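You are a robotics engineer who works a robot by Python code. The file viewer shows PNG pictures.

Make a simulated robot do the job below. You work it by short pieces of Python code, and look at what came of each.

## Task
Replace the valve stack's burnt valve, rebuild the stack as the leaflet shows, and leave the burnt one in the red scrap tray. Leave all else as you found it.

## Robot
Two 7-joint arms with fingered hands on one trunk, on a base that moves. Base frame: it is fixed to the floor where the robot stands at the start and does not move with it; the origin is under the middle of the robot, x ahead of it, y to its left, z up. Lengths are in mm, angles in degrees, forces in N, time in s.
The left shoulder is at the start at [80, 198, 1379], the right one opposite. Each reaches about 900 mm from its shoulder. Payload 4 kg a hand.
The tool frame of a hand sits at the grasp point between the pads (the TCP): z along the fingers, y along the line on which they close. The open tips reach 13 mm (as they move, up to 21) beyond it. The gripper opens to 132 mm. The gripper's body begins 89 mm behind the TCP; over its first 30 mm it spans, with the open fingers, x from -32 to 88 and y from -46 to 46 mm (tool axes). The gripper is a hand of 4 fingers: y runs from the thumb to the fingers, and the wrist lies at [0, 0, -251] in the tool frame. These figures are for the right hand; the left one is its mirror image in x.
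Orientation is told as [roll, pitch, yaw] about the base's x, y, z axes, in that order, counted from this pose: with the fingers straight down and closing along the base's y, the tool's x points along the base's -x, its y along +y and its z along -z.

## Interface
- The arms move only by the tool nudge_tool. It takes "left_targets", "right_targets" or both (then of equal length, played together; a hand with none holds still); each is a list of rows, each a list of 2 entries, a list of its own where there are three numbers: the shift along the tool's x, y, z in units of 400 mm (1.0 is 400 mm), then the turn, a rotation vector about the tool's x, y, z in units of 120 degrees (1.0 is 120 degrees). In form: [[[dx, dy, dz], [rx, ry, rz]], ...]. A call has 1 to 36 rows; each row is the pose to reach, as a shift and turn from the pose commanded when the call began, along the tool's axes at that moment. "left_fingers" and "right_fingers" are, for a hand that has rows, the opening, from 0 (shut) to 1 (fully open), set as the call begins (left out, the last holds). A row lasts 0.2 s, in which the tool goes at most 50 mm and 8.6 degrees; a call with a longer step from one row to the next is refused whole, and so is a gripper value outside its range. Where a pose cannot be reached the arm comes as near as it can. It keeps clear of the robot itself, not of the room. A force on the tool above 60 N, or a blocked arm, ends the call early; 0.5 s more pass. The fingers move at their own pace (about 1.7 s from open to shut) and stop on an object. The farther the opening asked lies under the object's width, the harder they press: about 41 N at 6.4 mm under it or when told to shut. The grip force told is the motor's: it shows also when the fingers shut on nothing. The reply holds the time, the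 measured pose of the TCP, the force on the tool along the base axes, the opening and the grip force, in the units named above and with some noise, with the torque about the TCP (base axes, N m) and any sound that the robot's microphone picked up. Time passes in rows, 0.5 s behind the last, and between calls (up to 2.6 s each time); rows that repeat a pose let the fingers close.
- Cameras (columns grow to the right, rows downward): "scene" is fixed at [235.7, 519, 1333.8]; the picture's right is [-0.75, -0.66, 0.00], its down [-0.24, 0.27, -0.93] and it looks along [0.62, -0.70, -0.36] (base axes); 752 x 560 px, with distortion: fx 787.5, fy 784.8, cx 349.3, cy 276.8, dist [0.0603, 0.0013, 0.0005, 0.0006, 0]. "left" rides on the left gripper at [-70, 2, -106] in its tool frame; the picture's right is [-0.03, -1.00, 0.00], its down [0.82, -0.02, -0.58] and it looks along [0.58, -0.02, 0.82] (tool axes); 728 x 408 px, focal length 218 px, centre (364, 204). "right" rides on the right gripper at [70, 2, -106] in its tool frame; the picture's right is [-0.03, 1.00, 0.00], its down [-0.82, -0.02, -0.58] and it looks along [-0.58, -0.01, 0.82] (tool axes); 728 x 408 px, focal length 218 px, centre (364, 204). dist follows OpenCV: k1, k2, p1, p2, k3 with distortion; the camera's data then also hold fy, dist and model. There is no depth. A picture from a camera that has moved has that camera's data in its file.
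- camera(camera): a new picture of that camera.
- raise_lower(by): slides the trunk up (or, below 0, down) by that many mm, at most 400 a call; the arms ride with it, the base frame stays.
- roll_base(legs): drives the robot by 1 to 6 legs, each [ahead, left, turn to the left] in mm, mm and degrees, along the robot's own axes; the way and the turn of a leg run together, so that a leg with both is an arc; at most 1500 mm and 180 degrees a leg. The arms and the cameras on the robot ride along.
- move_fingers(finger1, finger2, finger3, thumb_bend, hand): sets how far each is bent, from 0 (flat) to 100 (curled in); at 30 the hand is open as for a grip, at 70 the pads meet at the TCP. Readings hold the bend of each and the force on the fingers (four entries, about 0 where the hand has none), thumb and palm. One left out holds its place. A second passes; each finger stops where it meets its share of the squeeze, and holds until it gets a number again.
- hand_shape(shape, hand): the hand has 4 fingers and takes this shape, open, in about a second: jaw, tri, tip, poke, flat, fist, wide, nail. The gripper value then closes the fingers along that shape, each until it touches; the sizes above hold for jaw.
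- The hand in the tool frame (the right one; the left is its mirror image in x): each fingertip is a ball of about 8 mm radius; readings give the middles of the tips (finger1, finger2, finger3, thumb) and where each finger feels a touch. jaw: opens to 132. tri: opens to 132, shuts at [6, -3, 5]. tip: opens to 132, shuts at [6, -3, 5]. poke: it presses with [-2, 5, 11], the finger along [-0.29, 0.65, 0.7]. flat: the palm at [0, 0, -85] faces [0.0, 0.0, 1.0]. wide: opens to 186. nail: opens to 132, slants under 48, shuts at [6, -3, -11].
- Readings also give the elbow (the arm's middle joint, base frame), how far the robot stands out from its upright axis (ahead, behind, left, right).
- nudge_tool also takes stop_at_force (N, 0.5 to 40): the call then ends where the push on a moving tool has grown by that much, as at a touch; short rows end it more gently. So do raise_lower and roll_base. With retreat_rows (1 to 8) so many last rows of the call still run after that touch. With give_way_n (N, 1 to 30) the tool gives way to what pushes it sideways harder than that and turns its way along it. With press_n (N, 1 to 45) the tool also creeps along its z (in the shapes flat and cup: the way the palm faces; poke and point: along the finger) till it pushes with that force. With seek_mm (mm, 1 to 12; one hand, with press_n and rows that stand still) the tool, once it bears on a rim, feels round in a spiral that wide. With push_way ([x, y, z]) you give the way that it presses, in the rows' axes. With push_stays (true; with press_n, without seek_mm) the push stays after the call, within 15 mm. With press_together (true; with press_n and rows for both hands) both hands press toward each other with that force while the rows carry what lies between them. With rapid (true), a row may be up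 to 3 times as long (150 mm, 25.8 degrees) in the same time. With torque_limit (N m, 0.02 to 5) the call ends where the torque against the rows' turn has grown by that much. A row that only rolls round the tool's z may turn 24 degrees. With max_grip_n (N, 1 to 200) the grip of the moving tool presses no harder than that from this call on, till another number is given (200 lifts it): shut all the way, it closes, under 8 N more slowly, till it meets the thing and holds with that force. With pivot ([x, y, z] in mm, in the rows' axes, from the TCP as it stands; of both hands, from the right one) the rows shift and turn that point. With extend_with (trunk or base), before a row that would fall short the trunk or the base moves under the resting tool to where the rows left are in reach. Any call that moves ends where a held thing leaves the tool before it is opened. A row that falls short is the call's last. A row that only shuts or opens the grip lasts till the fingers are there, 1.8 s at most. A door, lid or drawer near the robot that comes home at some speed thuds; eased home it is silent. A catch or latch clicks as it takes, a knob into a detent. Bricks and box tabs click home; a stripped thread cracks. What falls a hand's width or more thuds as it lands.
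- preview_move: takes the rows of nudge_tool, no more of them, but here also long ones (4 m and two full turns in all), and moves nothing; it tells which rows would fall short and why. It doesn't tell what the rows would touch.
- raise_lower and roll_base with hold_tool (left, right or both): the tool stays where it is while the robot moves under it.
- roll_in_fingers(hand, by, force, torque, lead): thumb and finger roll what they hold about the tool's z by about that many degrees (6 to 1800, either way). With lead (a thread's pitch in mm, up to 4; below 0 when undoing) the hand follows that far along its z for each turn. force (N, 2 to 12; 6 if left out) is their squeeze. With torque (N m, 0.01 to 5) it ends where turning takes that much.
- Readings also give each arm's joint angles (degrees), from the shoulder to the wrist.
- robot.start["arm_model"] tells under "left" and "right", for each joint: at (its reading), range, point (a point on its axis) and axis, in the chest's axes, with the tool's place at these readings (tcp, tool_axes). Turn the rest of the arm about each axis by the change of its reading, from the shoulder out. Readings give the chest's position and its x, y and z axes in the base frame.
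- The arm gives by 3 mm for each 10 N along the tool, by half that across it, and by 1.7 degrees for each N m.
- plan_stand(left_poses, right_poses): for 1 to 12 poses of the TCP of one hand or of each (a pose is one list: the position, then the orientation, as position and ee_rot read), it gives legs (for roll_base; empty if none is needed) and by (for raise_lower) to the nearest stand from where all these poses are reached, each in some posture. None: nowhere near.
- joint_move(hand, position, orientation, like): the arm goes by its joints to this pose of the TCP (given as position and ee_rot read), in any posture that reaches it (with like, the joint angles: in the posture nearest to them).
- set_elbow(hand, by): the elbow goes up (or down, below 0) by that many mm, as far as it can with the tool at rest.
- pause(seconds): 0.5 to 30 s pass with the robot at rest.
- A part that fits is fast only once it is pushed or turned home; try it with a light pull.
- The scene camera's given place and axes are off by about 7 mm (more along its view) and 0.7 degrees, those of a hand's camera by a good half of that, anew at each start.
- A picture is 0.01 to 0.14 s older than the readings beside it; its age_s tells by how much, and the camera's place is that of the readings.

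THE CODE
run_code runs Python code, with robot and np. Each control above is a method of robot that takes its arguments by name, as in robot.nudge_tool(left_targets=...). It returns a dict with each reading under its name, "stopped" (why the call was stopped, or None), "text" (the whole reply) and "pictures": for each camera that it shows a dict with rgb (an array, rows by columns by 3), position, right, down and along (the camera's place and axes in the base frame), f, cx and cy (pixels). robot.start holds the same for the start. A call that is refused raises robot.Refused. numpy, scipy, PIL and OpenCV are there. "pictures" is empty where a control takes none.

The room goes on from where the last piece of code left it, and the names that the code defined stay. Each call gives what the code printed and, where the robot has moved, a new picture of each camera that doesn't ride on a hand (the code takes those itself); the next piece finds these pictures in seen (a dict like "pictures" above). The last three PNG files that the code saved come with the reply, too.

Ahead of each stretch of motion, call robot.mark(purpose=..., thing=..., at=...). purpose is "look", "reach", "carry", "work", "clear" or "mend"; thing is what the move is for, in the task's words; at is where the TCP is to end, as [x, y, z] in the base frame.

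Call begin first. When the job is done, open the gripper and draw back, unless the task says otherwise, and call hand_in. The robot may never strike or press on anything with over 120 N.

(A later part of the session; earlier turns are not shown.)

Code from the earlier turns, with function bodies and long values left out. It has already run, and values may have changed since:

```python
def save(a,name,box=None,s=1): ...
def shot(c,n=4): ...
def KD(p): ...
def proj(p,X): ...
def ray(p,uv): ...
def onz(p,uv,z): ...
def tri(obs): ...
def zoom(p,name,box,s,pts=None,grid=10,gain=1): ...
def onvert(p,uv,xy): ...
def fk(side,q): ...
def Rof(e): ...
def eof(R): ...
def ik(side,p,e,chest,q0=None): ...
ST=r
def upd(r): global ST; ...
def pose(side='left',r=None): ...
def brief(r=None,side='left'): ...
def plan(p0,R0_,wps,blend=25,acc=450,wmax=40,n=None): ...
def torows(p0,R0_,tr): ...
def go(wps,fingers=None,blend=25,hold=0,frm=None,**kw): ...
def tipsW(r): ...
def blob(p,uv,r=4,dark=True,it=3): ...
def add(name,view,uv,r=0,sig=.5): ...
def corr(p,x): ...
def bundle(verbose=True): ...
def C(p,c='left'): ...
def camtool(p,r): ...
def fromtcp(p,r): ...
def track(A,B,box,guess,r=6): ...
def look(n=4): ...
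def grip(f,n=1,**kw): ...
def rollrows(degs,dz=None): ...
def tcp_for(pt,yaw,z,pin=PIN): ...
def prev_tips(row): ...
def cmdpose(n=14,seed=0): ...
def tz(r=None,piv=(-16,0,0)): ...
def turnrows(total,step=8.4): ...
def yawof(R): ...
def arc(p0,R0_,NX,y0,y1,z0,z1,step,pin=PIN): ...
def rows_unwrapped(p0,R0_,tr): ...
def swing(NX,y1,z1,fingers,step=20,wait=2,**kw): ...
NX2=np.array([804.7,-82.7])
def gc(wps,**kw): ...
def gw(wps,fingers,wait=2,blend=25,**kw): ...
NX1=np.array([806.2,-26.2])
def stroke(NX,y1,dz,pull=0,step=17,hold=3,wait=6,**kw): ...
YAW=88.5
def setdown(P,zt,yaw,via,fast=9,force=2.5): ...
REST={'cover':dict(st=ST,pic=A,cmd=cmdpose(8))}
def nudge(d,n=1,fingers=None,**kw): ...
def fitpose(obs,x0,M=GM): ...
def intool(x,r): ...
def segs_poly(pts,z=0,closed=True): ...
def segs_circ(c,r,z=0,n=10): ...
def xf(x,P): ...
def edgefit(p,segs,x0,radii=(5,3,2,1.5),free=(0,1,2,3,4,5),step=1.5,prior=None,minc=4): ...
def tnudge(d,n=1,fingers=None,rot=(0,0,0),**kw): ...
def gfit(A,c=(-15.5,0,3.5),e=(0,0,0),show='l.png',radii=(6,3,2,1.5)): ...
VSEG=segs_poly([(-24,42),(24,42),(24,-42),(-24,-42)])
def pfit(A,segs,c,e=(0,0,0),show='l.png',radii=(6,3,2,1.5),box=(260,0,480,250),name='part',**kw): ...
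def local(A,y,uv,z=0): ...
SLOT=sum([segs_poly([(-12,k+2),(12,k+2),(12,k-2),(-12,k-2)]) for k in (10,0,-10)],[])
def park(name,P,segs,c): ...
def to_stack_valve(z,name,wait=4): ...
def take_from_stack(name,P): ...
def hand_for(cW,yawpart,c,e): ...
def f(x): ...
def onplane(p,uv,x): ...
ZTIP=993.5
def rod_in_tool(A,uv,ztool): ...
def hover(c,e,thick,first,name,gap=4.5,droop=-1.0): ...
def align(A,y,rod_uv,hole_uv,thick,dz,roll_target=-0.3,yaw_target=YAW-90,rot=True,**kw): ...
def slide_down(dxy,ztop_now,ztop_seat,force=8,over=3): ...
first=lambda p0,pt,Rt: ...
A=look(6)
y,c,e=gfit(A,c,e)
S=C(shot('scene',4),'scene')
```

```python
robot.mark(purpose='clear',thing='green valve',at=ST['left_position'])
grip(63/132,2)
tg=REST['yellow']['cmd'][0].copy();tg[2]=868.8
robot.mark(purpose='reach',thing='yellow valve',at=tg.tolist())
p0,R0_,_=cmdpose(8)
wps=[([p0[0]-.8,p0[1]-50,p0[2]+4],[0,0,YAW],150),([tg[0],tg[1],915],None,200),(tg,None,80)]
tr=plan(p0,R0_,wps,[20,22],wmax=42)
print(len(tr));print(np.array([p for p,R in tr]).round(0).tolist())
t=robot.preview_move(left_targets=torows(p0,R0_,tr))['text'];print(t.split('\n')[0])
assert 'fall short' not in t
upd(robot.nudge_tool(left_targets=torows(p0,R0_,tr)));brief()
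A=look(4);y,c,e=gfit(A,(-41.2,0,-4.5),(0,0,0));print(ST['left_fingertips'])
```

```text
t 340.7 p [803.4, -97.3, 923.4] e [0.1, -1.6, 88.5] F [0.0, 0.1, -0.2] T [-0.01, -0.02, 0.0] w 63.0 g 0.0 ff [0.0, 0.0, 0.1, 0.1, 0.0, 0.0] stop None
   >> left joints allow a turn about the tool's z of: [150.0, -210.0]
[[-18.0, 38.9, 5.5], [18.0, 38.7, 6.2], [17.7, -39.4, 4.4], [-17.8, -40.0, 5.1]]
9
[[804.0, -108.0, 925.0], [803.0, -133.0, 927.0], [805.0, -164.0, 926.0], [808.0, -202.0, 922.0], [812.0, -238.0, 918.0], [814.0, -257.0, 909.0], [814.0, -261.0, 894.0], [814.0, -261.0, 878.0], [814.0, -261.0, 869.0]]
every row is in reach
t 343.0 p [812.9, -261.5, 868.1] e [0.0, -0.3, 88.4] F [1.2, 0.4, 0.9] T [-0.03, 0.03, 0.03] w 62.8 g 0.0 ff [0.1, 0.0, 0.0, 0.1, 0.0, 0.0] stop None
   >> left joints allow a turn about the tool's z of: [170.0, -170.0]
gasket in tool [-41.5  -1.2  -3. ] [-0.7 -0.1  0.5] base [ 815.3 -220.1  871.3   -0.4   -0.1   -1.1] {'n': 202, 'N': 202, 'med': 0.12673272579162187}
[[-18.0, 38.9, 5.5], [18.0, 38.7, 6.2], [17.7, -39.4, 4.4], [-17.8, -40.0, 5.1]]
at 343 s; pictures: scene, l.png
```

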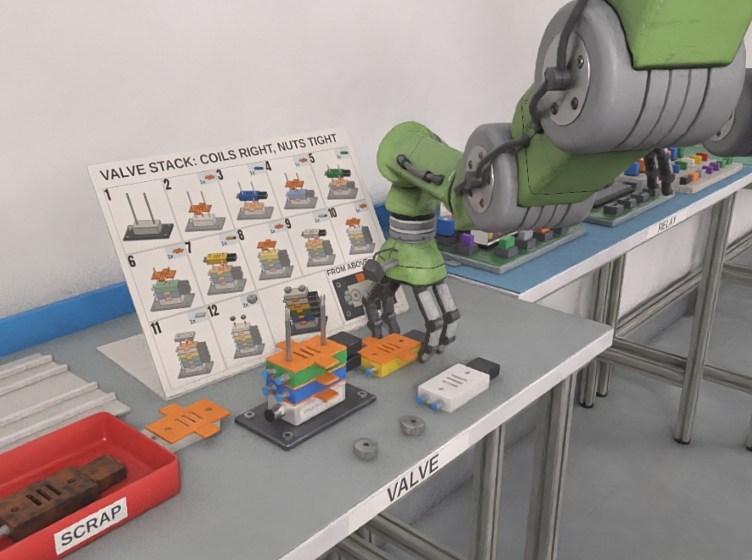

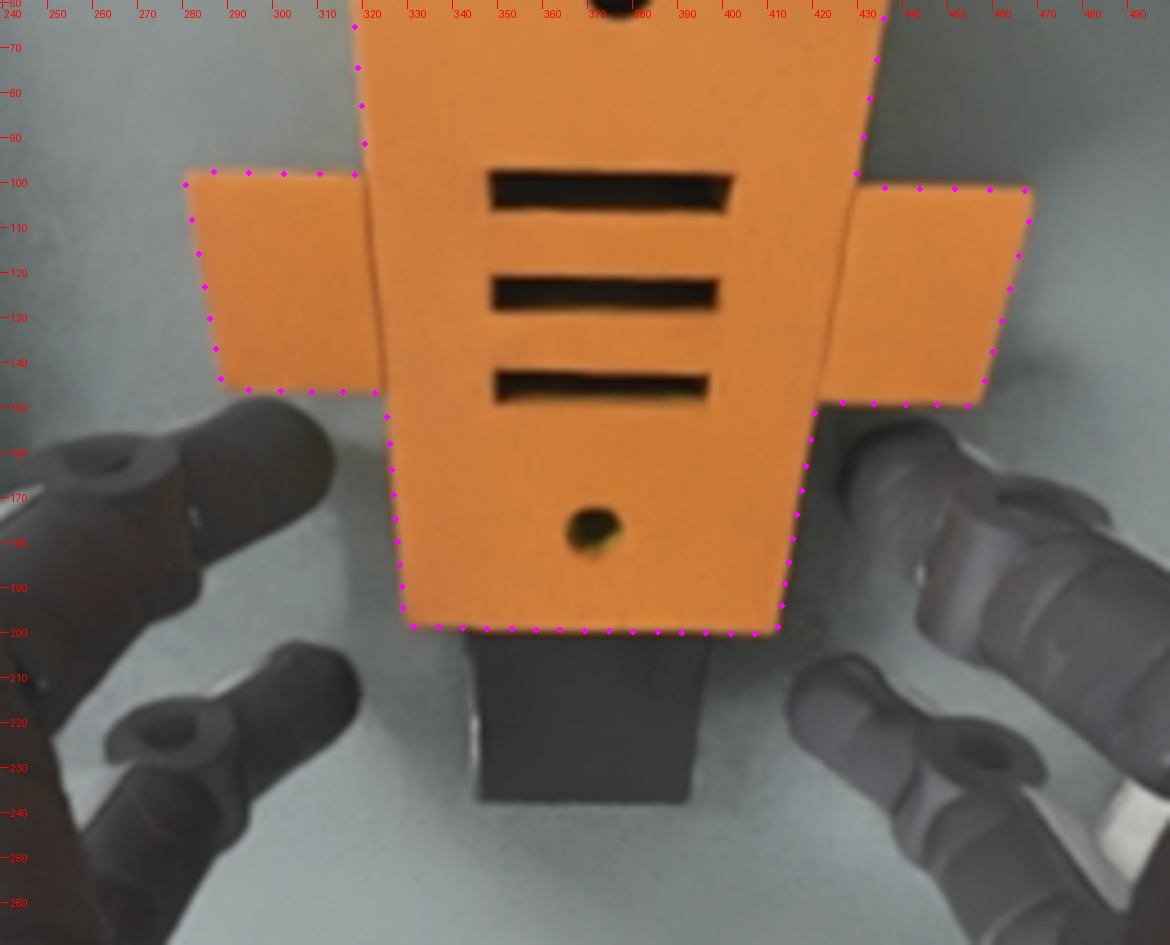

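```python
tnudge([0,-0.7,0.8],4,fingers=0,max_grip_n=18)
A=look(4);y,c,e=gfit(A,c,e)
zoom(A,'h.png',(350,28,398,76),16,grid=4)
```

```text
t 344.2 p [813.4, -261.8, 867.8] e [-0.1, -0.2, 88.4] F [0.0, 0.3, -0.4] T [0.01, -0.02, 0.03] w 42.9 g 0.0 ff [0.3, 0.0, 0.4, 0.1, 0.1, 0.1] stop None
   >> left joints allow a turn about the tool's z of: [170.0, -170.0]
[[-17.7, 30.8, 4.9], [18.0, 25.8, 4.1], [17.6, -25.0, 4.4], [-17.2, -32.1, 5.5]] [None, None, [17.8, -18.7, 4.9], None]
gasket in tool [-41.8  -0.8  -3.3] [-0.6  0.1  0.3] base [ 815.4 -220.1  871.3   -0.4   -0.    -1.3] {'n': 202, 'N': 202, 'med': 0.12957394869517685}
at 344 s; pictures: scene, l.png, h.png
```

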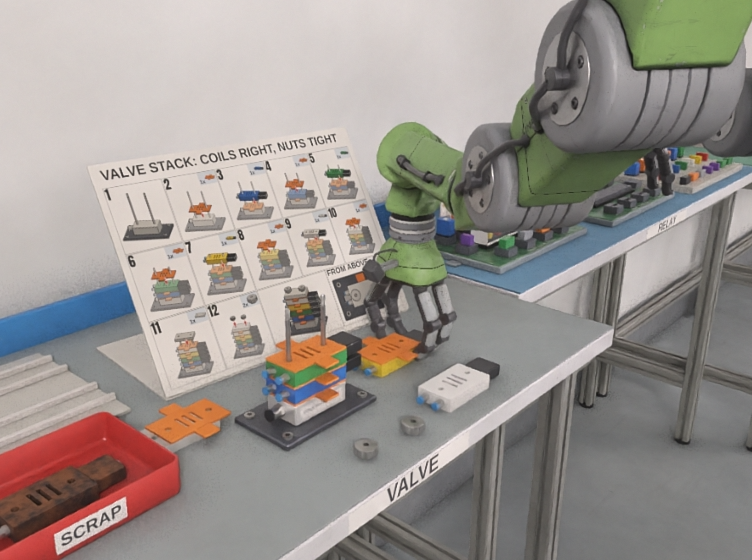

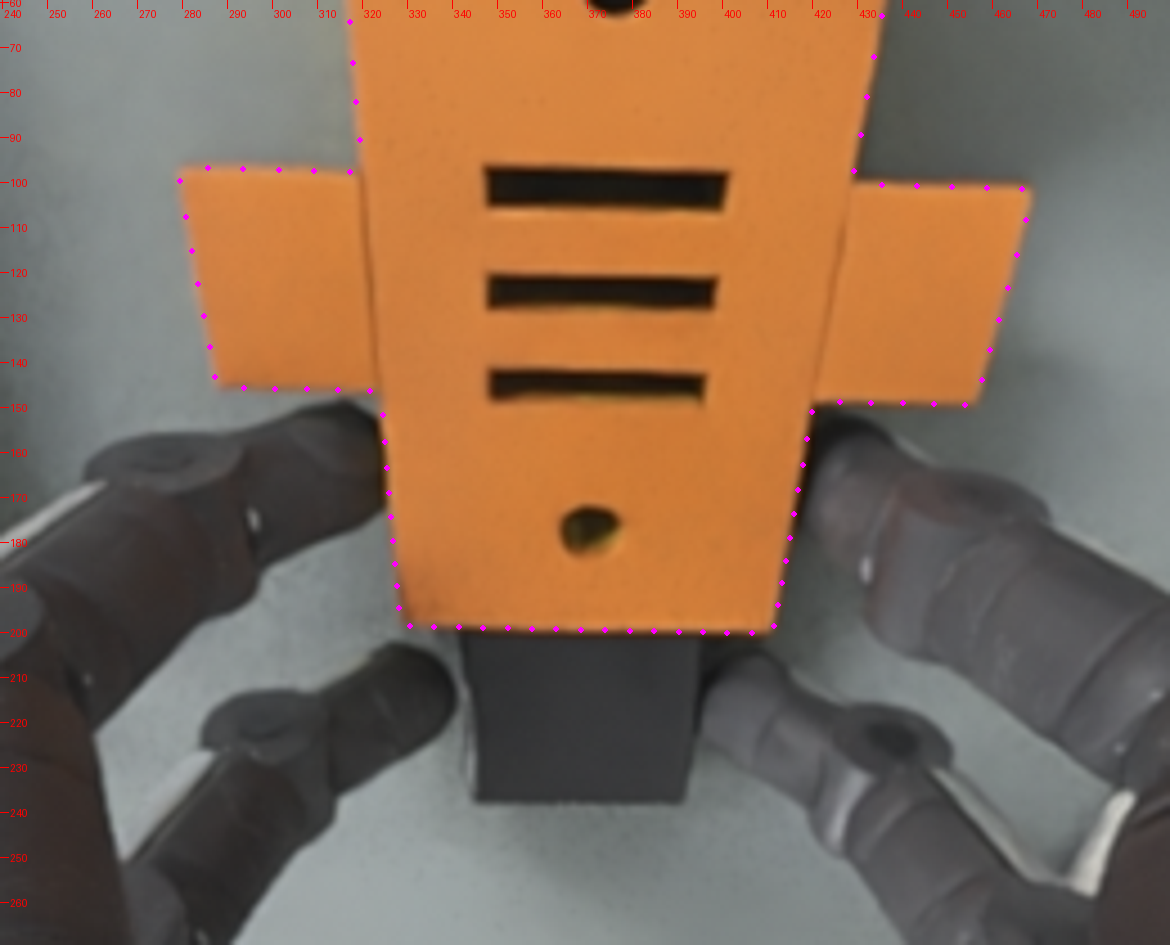

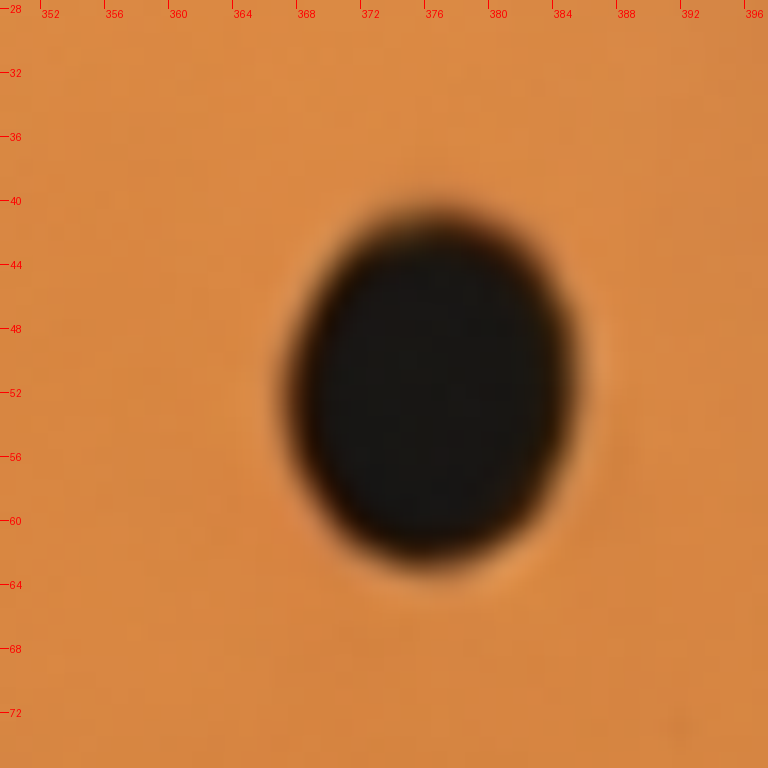

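```python
grip(0,1,max_grip_n=18)
A=look(4);y,c,e=gfit(A,c,e,show=None)
assert ST['left_finger_force']>15
first=lambda p0,pt,Rt:[(p0+[0,0,22],None,90),([810,-215,1028],Rt,200)]
hover(c+[-0.2,0,0.7],e,21.1,first,'yellow valve',gap=4.5,droop=-1.7)
A=look(6);y,c,e=gfit(A,c+[0,0,.7],(-1.6,0,0))
print(cmdpose(10)[0])
zoom(A,'h.png',(350,28,398,76),16,grid=4)
for nx in (NX1,NX2): print(proj(A,np.array([[nx[0],nx[1],ZTIP]])))
```

```text
t 344.9 p [812.8, -262.0, 866.7] e [0.0, -0.2, 88.4] F [0.1, 0.1, 0.7] T [0.0, 0.05, 0.0] w 39.4 g 18.0 ff [14.9, 15.8, 15.2, 0.1, 15.3, 0.0] stop None
   >> left joints allow a turn about the tool's z of: [170.0, -170.0]
[[-18.2, 30.2, 4.8], [18.3, 20.6, 4.9], [18.0, -21.8, 4.7], [-18.7, -29.4, 4.7]]
gasket in tool [-41.8  -0.5  -4. ] [-0.9 -0.1  0.3] base [ 814.4 -220.2  870.8   -0.7   -0.1   -1.3] {'n': 202, 'N': 202, 'med': 0.12556769734396833}
12 every row is in reach
t 347.8 p [803.3, -94.9, 1015.4] e [0.1, -1.7, 88.4] F [-0.2, 0.8, -1.6] T [-0.08, 0.0, 0.04] w 39.4 g 17.9 ff [15.2, 16.2, 15.9, 0.0, 15.4, 0.0] stop None
   >> left joints allow a turn about the tool's z of: [140.0, -230.0]
gasket in tool [-41.8  -0.4  -3.4] [-1.5  0.1  0.3] base [ 804.9  -53.2 1020.1    0.2    0.2   -1.3] {'n': 202, 'N': 202, 'med': 0.1321302684874646}
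[ 803.8  -96.4 1014.4]
[[374.9  55.9]]
[[370.1 161.8]]
at 348 s; pictures: scene, l.png, h.png
```

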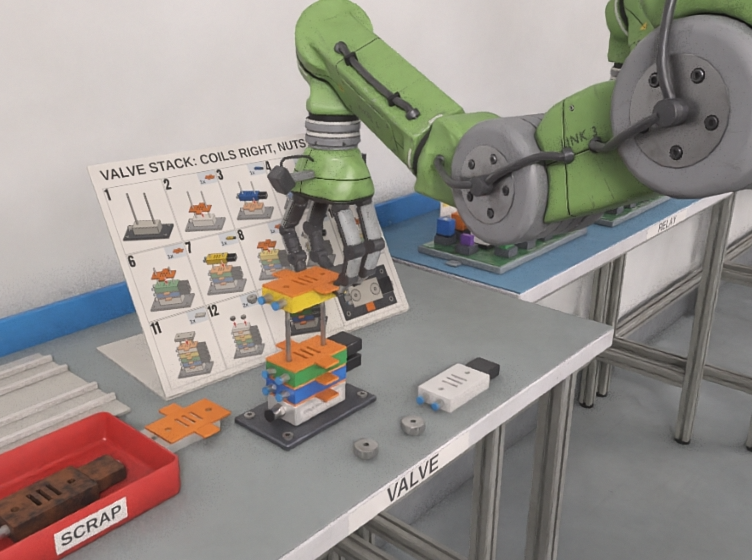

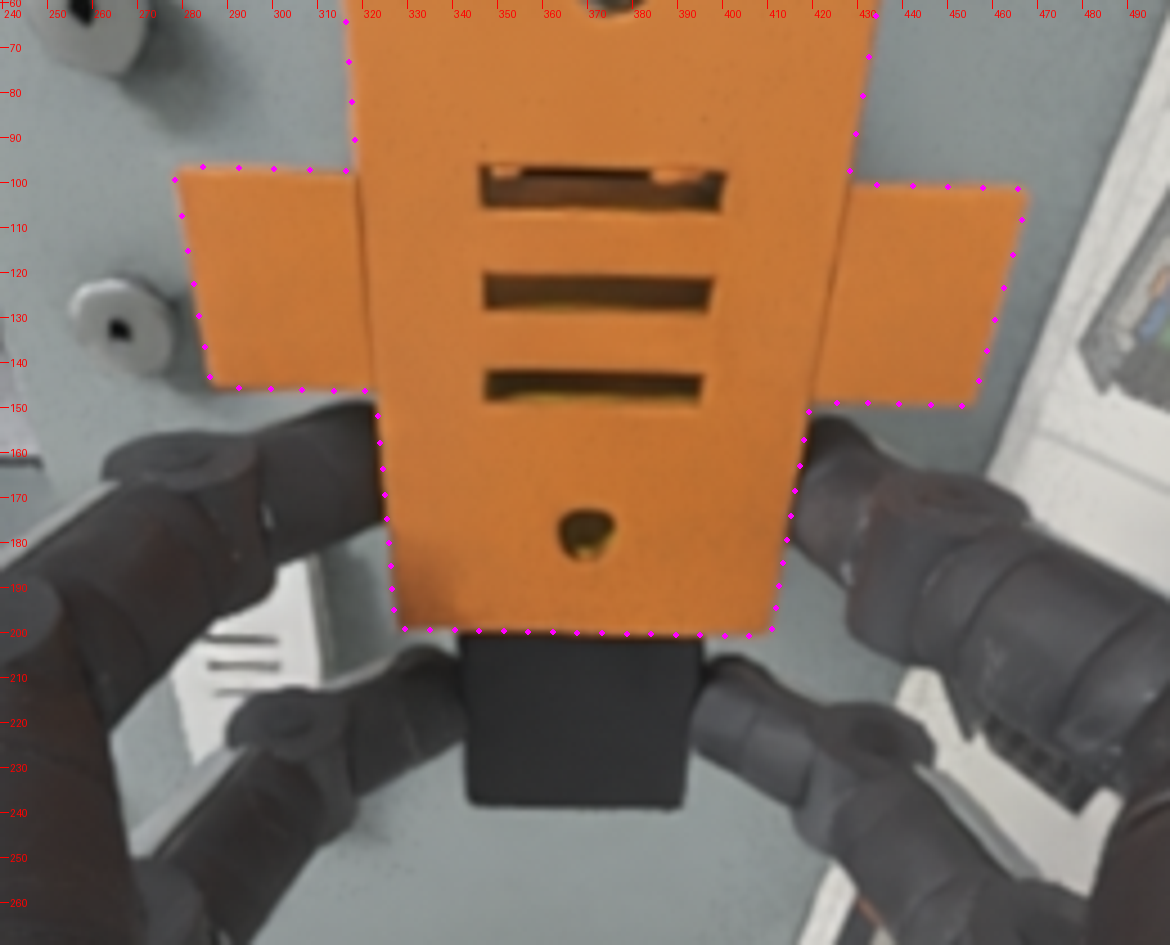

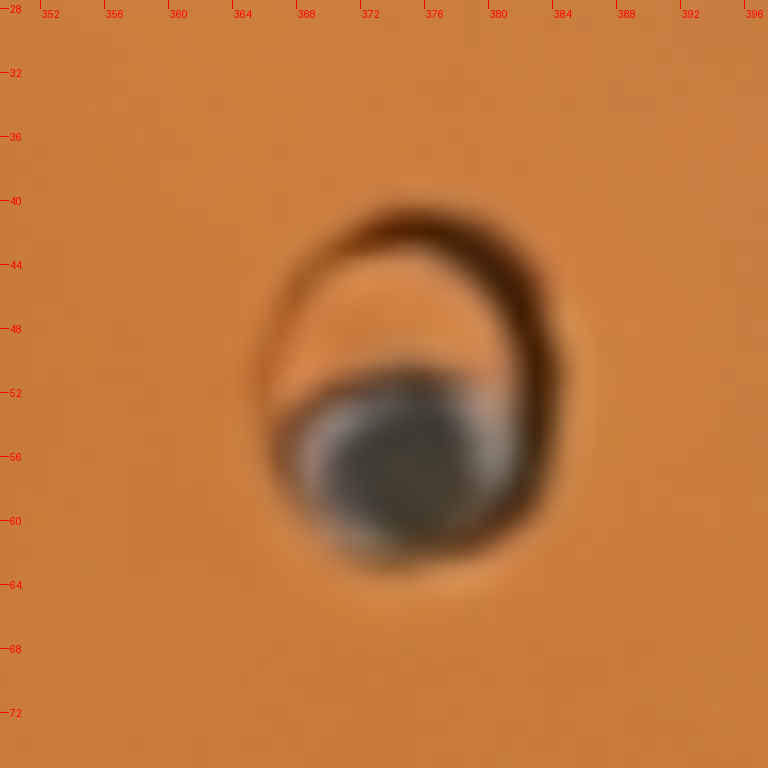

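```python
robot.mark(purpose='carry',thing='yellow valve',at=[803.8,-97.9,945.5])
slide_down((0,-1.5),1019.8,950.2,force=5.5)
A=look(6);y,c,e=gfit(A,c,e)
S=C(shot('scene',4),'scene');zoom(S,'s.png',(220,260,400,460),5,grid=0)
```

```text
t 352.4 p [803.4, -96.1, 945.2] e [0.0, -1.7, 88.4] F [0.6, 2.9, -0.1] T [-0.04, 0.0, 0.01] w 39.4 g 18.3 ff [16.3, 15.6, 15.8, 0.1, 15.9, 0.0] stop stopped in row 20 (left hand): the force on the tool changed by as much as was asked; the commanded pose now lies on the row's line, as far along as the tool got
   >> left joints allow a turn about the tool's z of: [150.0, -210.0]
   >> stopped in row 20 (left hand): the force on the tool changed by as much as was asked; the commanded pose now lies on the row's line, as far along as the tool got
gasket in tool [-42.   -0.4  -3.5] [-1.2 -0.   0.3] base [805.  -54.3 949.9   0.5  -0.   -1.3] {'n': 196, 'N': 202, 'med': 0.1855697349443283}
at 352 s; pictures: scene, l.png, s.png
```

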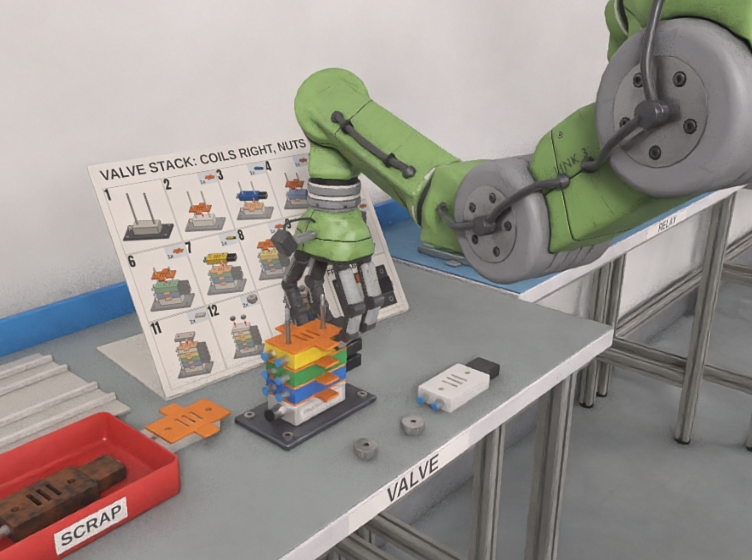

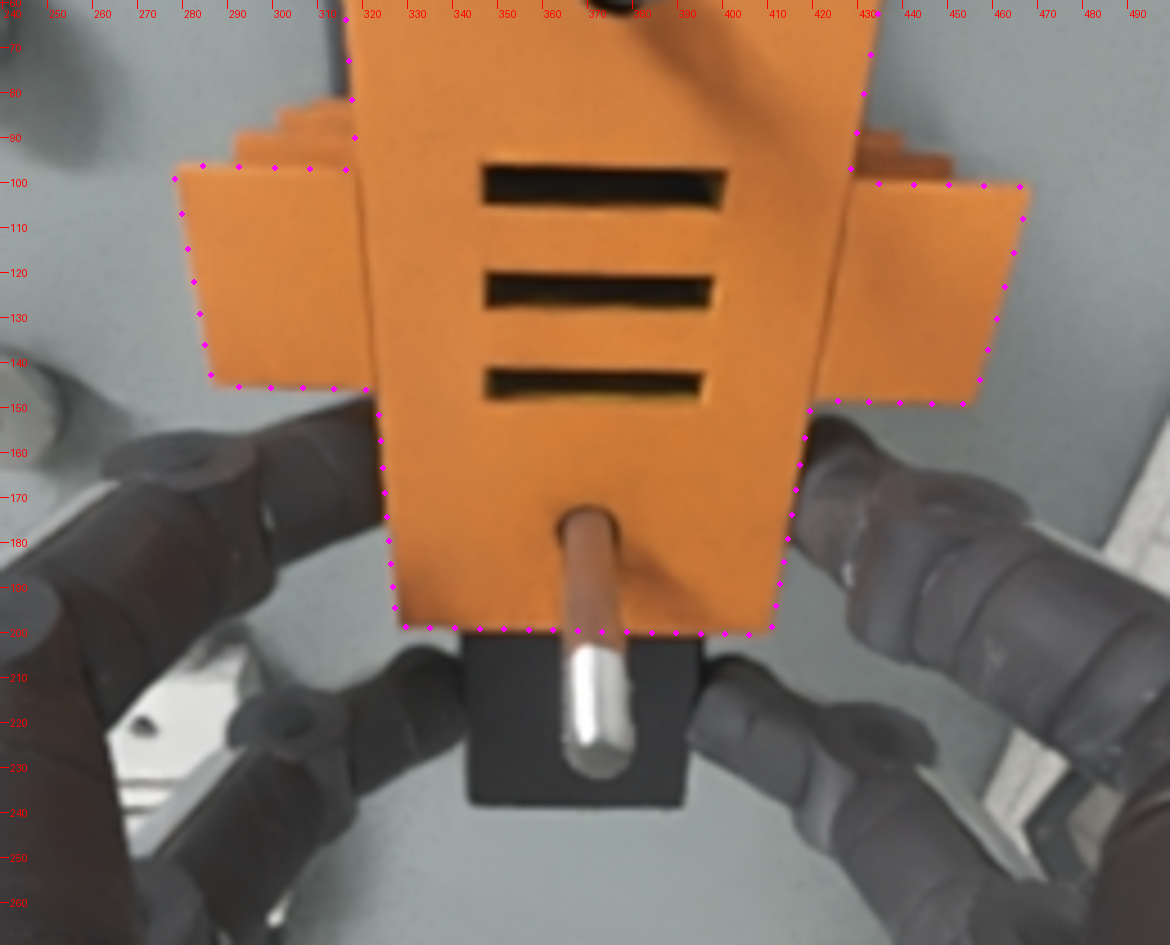

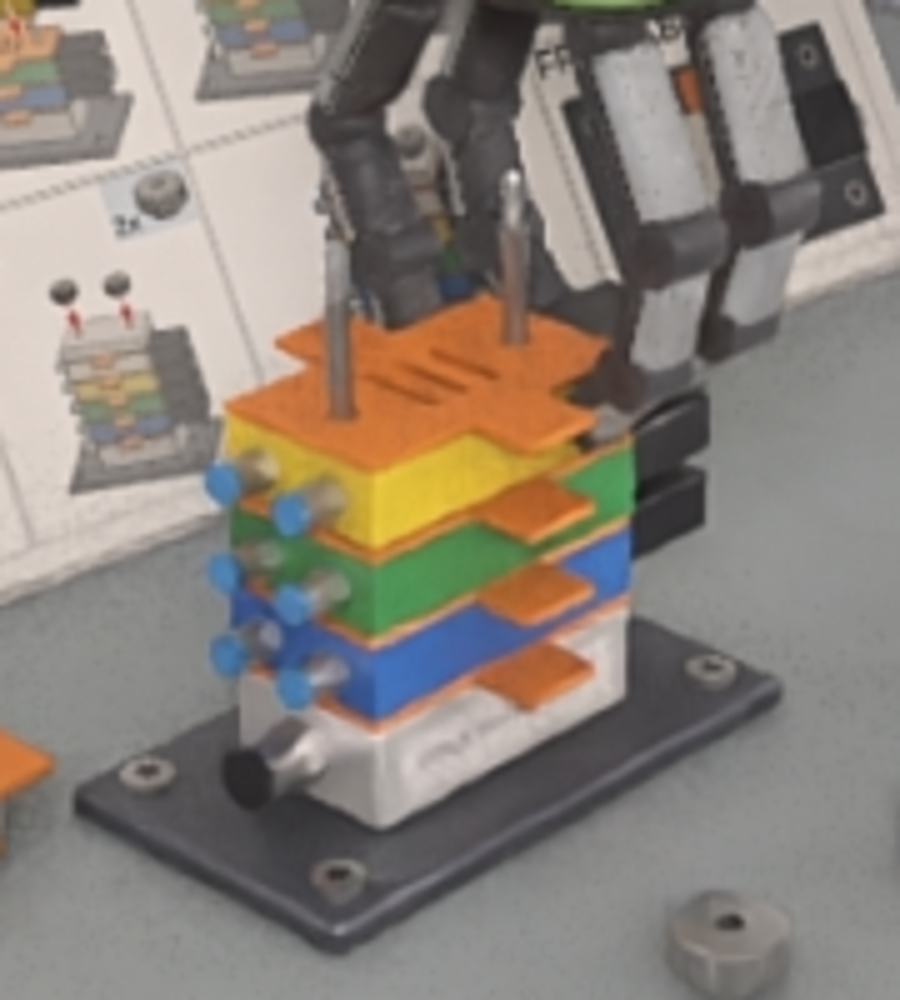

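```python
robot.mark(purpose='clear',thing='yellow valve',at=ST['left_position'])
grip(63/132,2)
tg=REST['white']['cmd'][0].copy();tg[2]=867.7
robot.mark(purpose='reach',thing='white valve',at=tg.tolist())
p0,R0_,_=cmdpose(8)
wps=[([p0[0]-2,-185,p0[2]+3],[0,0,YAW],170),([tg[0],tg[1],915],None,200),(tg,None,80)]
tr=plan(p0,R0_,wps,[25,22],wmax=42)
print(len(tr));print(np.array([p for p,R in tr]).round(0).tolist())
t=robot.preview_move(left_targets=torows(p0,R0_,tr))['text'];print(t.split('\n')[0])
assert 'fall short' not in t
upd(robot.nudge_tool(left_targets=torows(p0,R0_,tr)));brief()
A=look(4);y,c,e=pfit(A,VSEG+SLOT,(-40.1,0,-2.9),(0,0,0));print(ST['left_fingertips'])
```

```text
t 354.0 p [802.9, -97.0, 945.1] e [0.0, -1.8, 88.4] F [0.0, -0.8, 0.4] T [-0.01, -0.01, -0.01] w 62.6 g 0.0 ff [0.0, 0.0, 0.0, 0.1, 0.1, 0.0] stop None
   >> left joints allow a turn about the tool's z of: [150.0, -210.0]
[[-18.4, 38.5, 4.8], [18.2, 39.4, 6.0], [17.8, -39.2, 5.6], [-17.5, -39.8, 4.3]]
10
[[804.0, -108.0, 946.0], [803.0, -136.0, 947.0], [801.0, -169.0, 948.0], [781.0, -197.0, 942.0], [748.0, -217.0, 931.0], [717.0, -235.0, 921.0], [702.0, -244.0, 909.0], [699.0, -246.0, 894.0], [699.0, -246.0, 878.0], [699.0, -246.0, 868.0]]
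every row is in reach
t 356.4 p [698.0, -246.2, 867.3] e [0.2, -0.3, 88.5] F [-0.1, -0.4, -0.4] T [-0.01, 0.0, 0.0] w 62.6 g 0.1 ff [0.1, 0.0, 0.1, 0.1, 0.0, 0.1] stop None
   >> left joints allow a turn about the tool's z of: [180.0, -170.0]
part in tool [-39.58, -1.01, -0.58] [-0.15, 0.07, 0.37] base [ 700.1 -206.7  868.1    0.1    0.3   -1.1] {'n': 247, 'N': 258, 'med': 0.12893536542328674}
[[-18.4, 38.5, 4.8], [18.2, 39.4, 6.0], [17.8, -39.2, 5.6], [-17.5, -39.8, 4.3]]
at 356 s; pictures: scene, l.png
```

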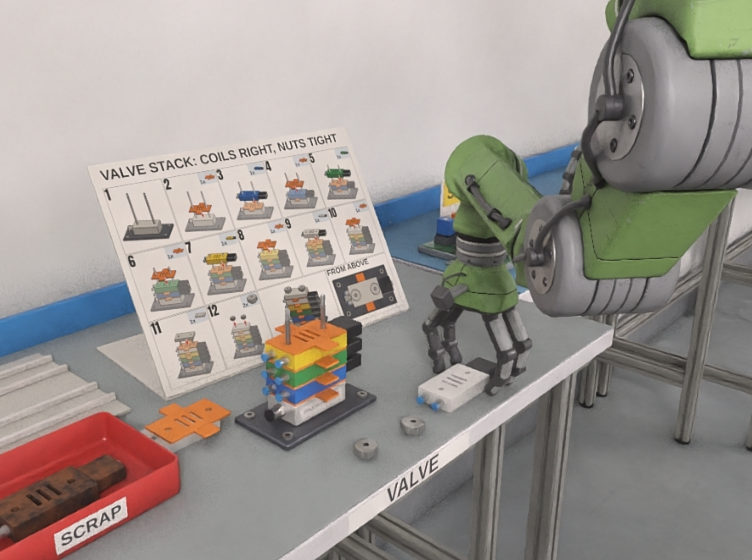

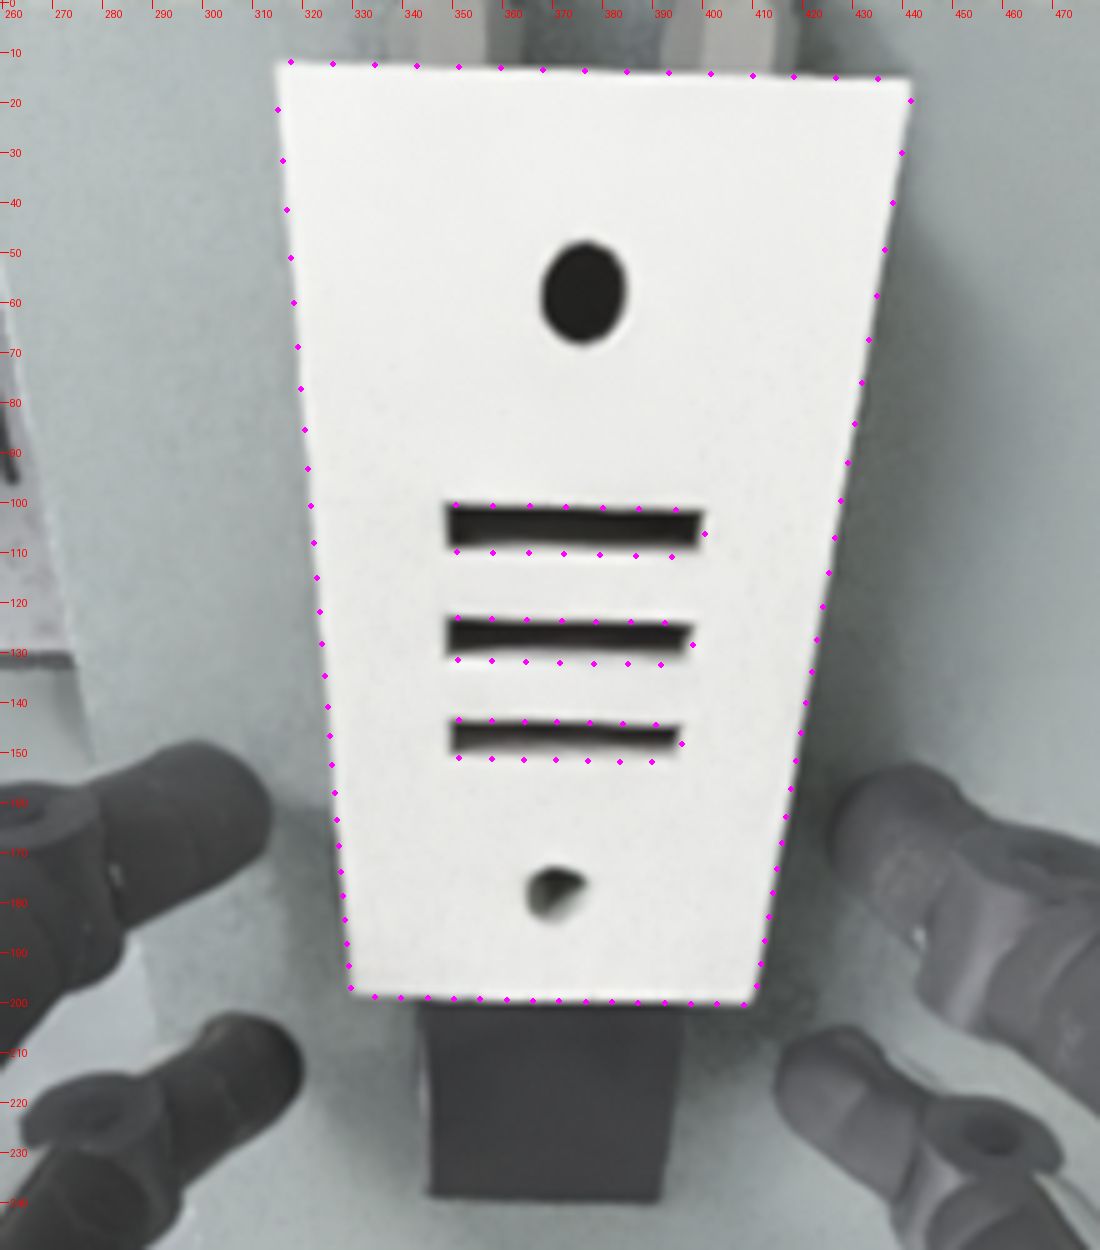

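```python
tnudge([1.2,-0.6,0.8],7,fingers=0,max_grip_n=18)
if ST['left_finger_force']<15: grip(0,1,max_grip_n=18)
A=look(4);y,c,e=pfit(A,VSEG+SLOT,c+[-1.2,.6,-.8],e,show=None)
assert ST['left_finger_force']>15
first=lambda p0,pt,Rt:[(p0+[0,0,22],None,90),([735,-195,1028],Rt,200)]
hover(c+[-0.2,0,0.7],e,18.7,first,'white valve',gap=4.5,droop=-1.3)
A=look(6);y,c,e=pfit(A,VSEG+SLOT,c+[0,0,.7],(-1.3,0,0))
print(cmdpose(10)[0])
zoom(A,'h.png',(350,32,398,80),16,grid=4)
for nx in (NX1,NX2): print(proj(A,np.array([[nx[0],nx[1],ZTIP]])))
```

```text
t 358.3 p [699.0, -246.0, 867.1] e [0.1, -0.3, 88.5] F [0.2, -0.5, 0.3] T [0.04, 0.04, 0.0] w 38.0 g 17.9 ff [15.1, 15.5, 15.2, 0.0, 15.4, 0.1] stop None
   >> left joints allow a turn about the tool's z of: [180.0, -170.0]
[[-18.5, 27.9, 5.9], [17.5, 21.6, 4.8], [17.7, -21.8, 5.1], [-18.1, -28.6, 5.2]] [[-18.8, 24.2, 4.9], [18.5, 17.0, 5.5], [18.1, -16.7, 5.1], [-17.7, -23.4, 5.6]]
part in tool [-40.63, 0.09, -1.75] [-0.3, -0.41, 0.25] base [ 700.  -205.4  869.1   -0.    -0.3   -1.3] {'n': 254, 'N': 258, 'med': 0.13494254682921536}
12 every row is in reach
t 361.2 p [804.7, -96.1, 1014.7] e [0.1, -1.3, 88.4] F [-0.1, 0.6, -1.7] T [-0.03, 0.03, -0.02] w 38.0 g 18.8 ff [15.4, 16.1, 16.1, 0.0, 15.4, 0.0] stop None
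   >> left joints allow a turn about the tool's z of: [140.0, -230.0]
part in tool [-40.72, 0.07, -1.19] [-1.04, -0.27, 0.11] base [ 805.8  -55.4 1016.8    0.3   -0.2   -1.5] {'n': 249, 'N': 258, 'med': 0.1495538535492429}
[ 804.7  -95.3 1014.9]
[[372.3  52.5]]
[[368.  160.3]]
at 361 s; pictures: scene, l.png, h.png
```

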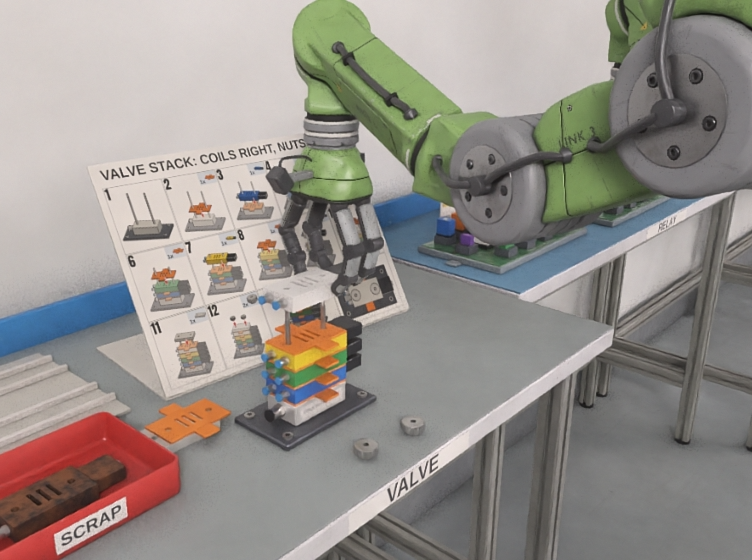

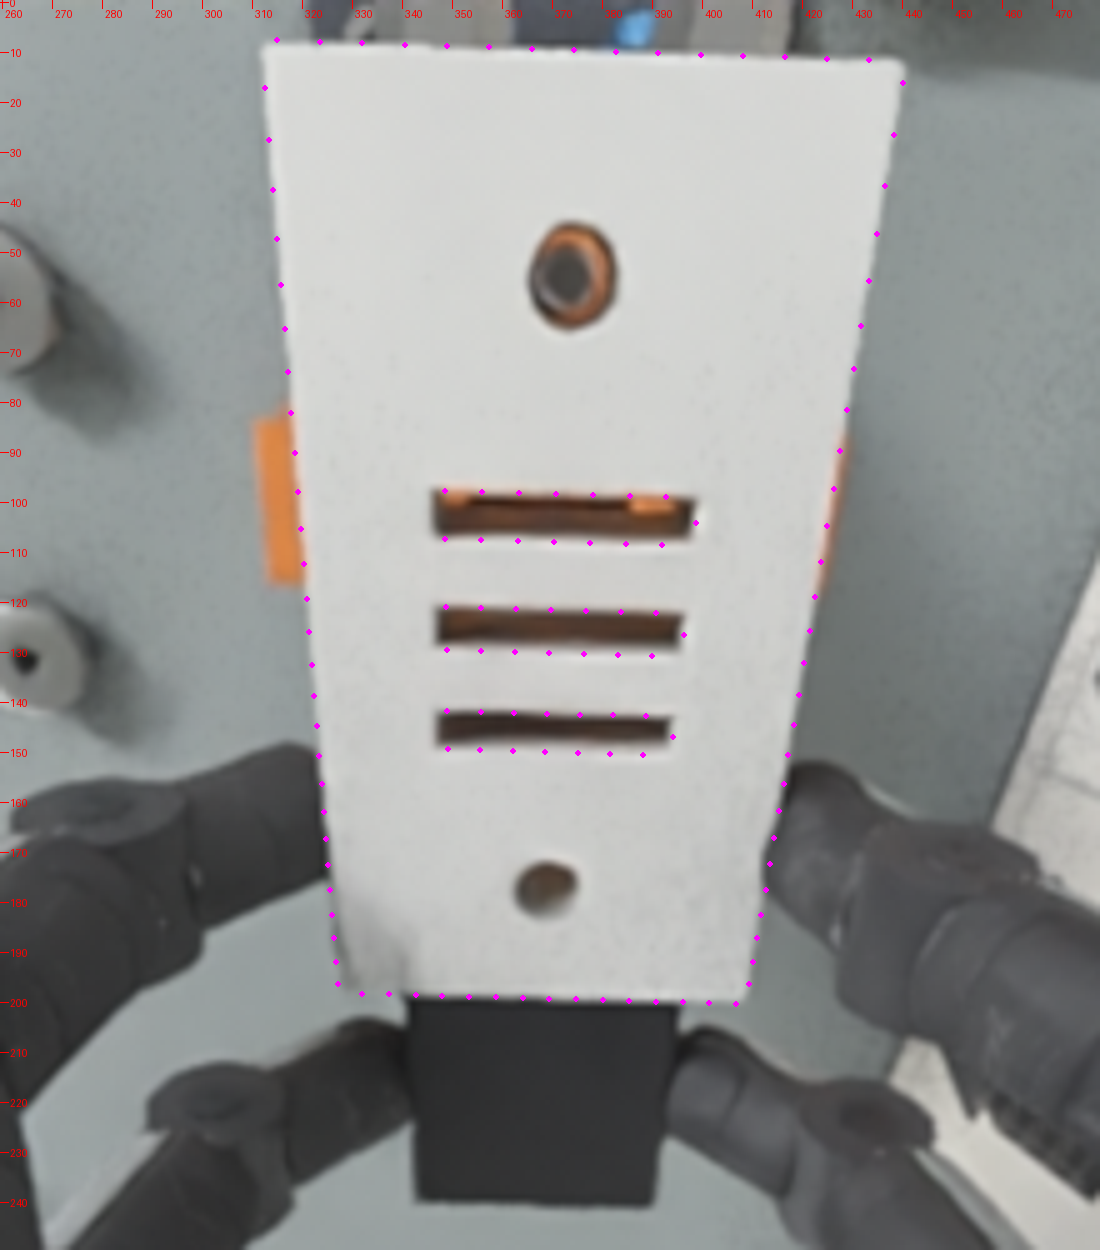

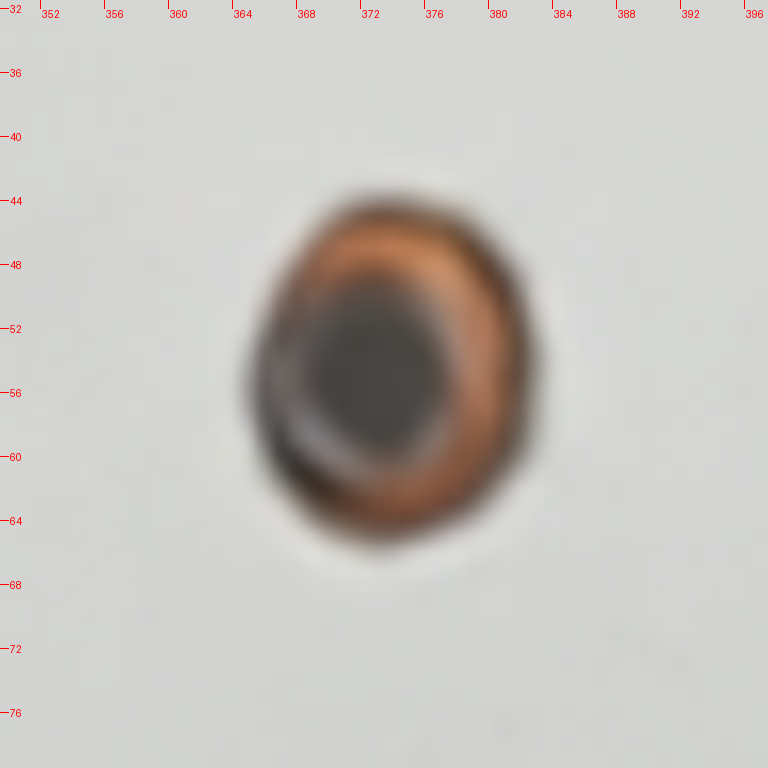

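```python
robot.mark(purpose='carry',thing='white valve',at=[804.5,-95.4,966.5])
slide_down((-0.2,-0.1),1016.8,968.7,force=5.5)
A=look(6);y,c,e=pfit(A,VSEG+SLOT,c,e)
S=C(shot('scene',4),'scene');zoom(S,'s.png',(220,260,400,460),5,grid=0)
zoom(REST['G5']['pic'],'g.png',(240,60,500,270),4.5,grid=10)
```

```text
t 365.2 p [806.2, -95.5, 966.5] e [0.1, -1.3, 88.5] F [0.2, 1.3, -1.3] T [-0.04, 0.01, 0.01] w 38.3 g 18.1 ff [16.7, 16.3, 16.3, 0.0, 16.5, 0.0] stop stopped in row 16 (left hand): the force on the tool changed by as much as was asked; the commanded pose now lies on the row's line, as far along as the tool got
   >> left joints allow a turn about the tool's z of: [150.0, -220.0]
   >> stopped in row 16 (left hand): the force on the tool changed by as much as was asked; the commanded pose now lies on the row's line, as far along as the tool got
part in tool [-40.67, -0.08, -1.51] [-0.7, 0.35, 0.14] base [807.3 -54.9 968.9   0.6   0.5  -1.4] {'n': 250, 'N': 258, 'med': 0.23366970032972167}
at 365 s; pictures: scene, l.png, s.png, g.png
```

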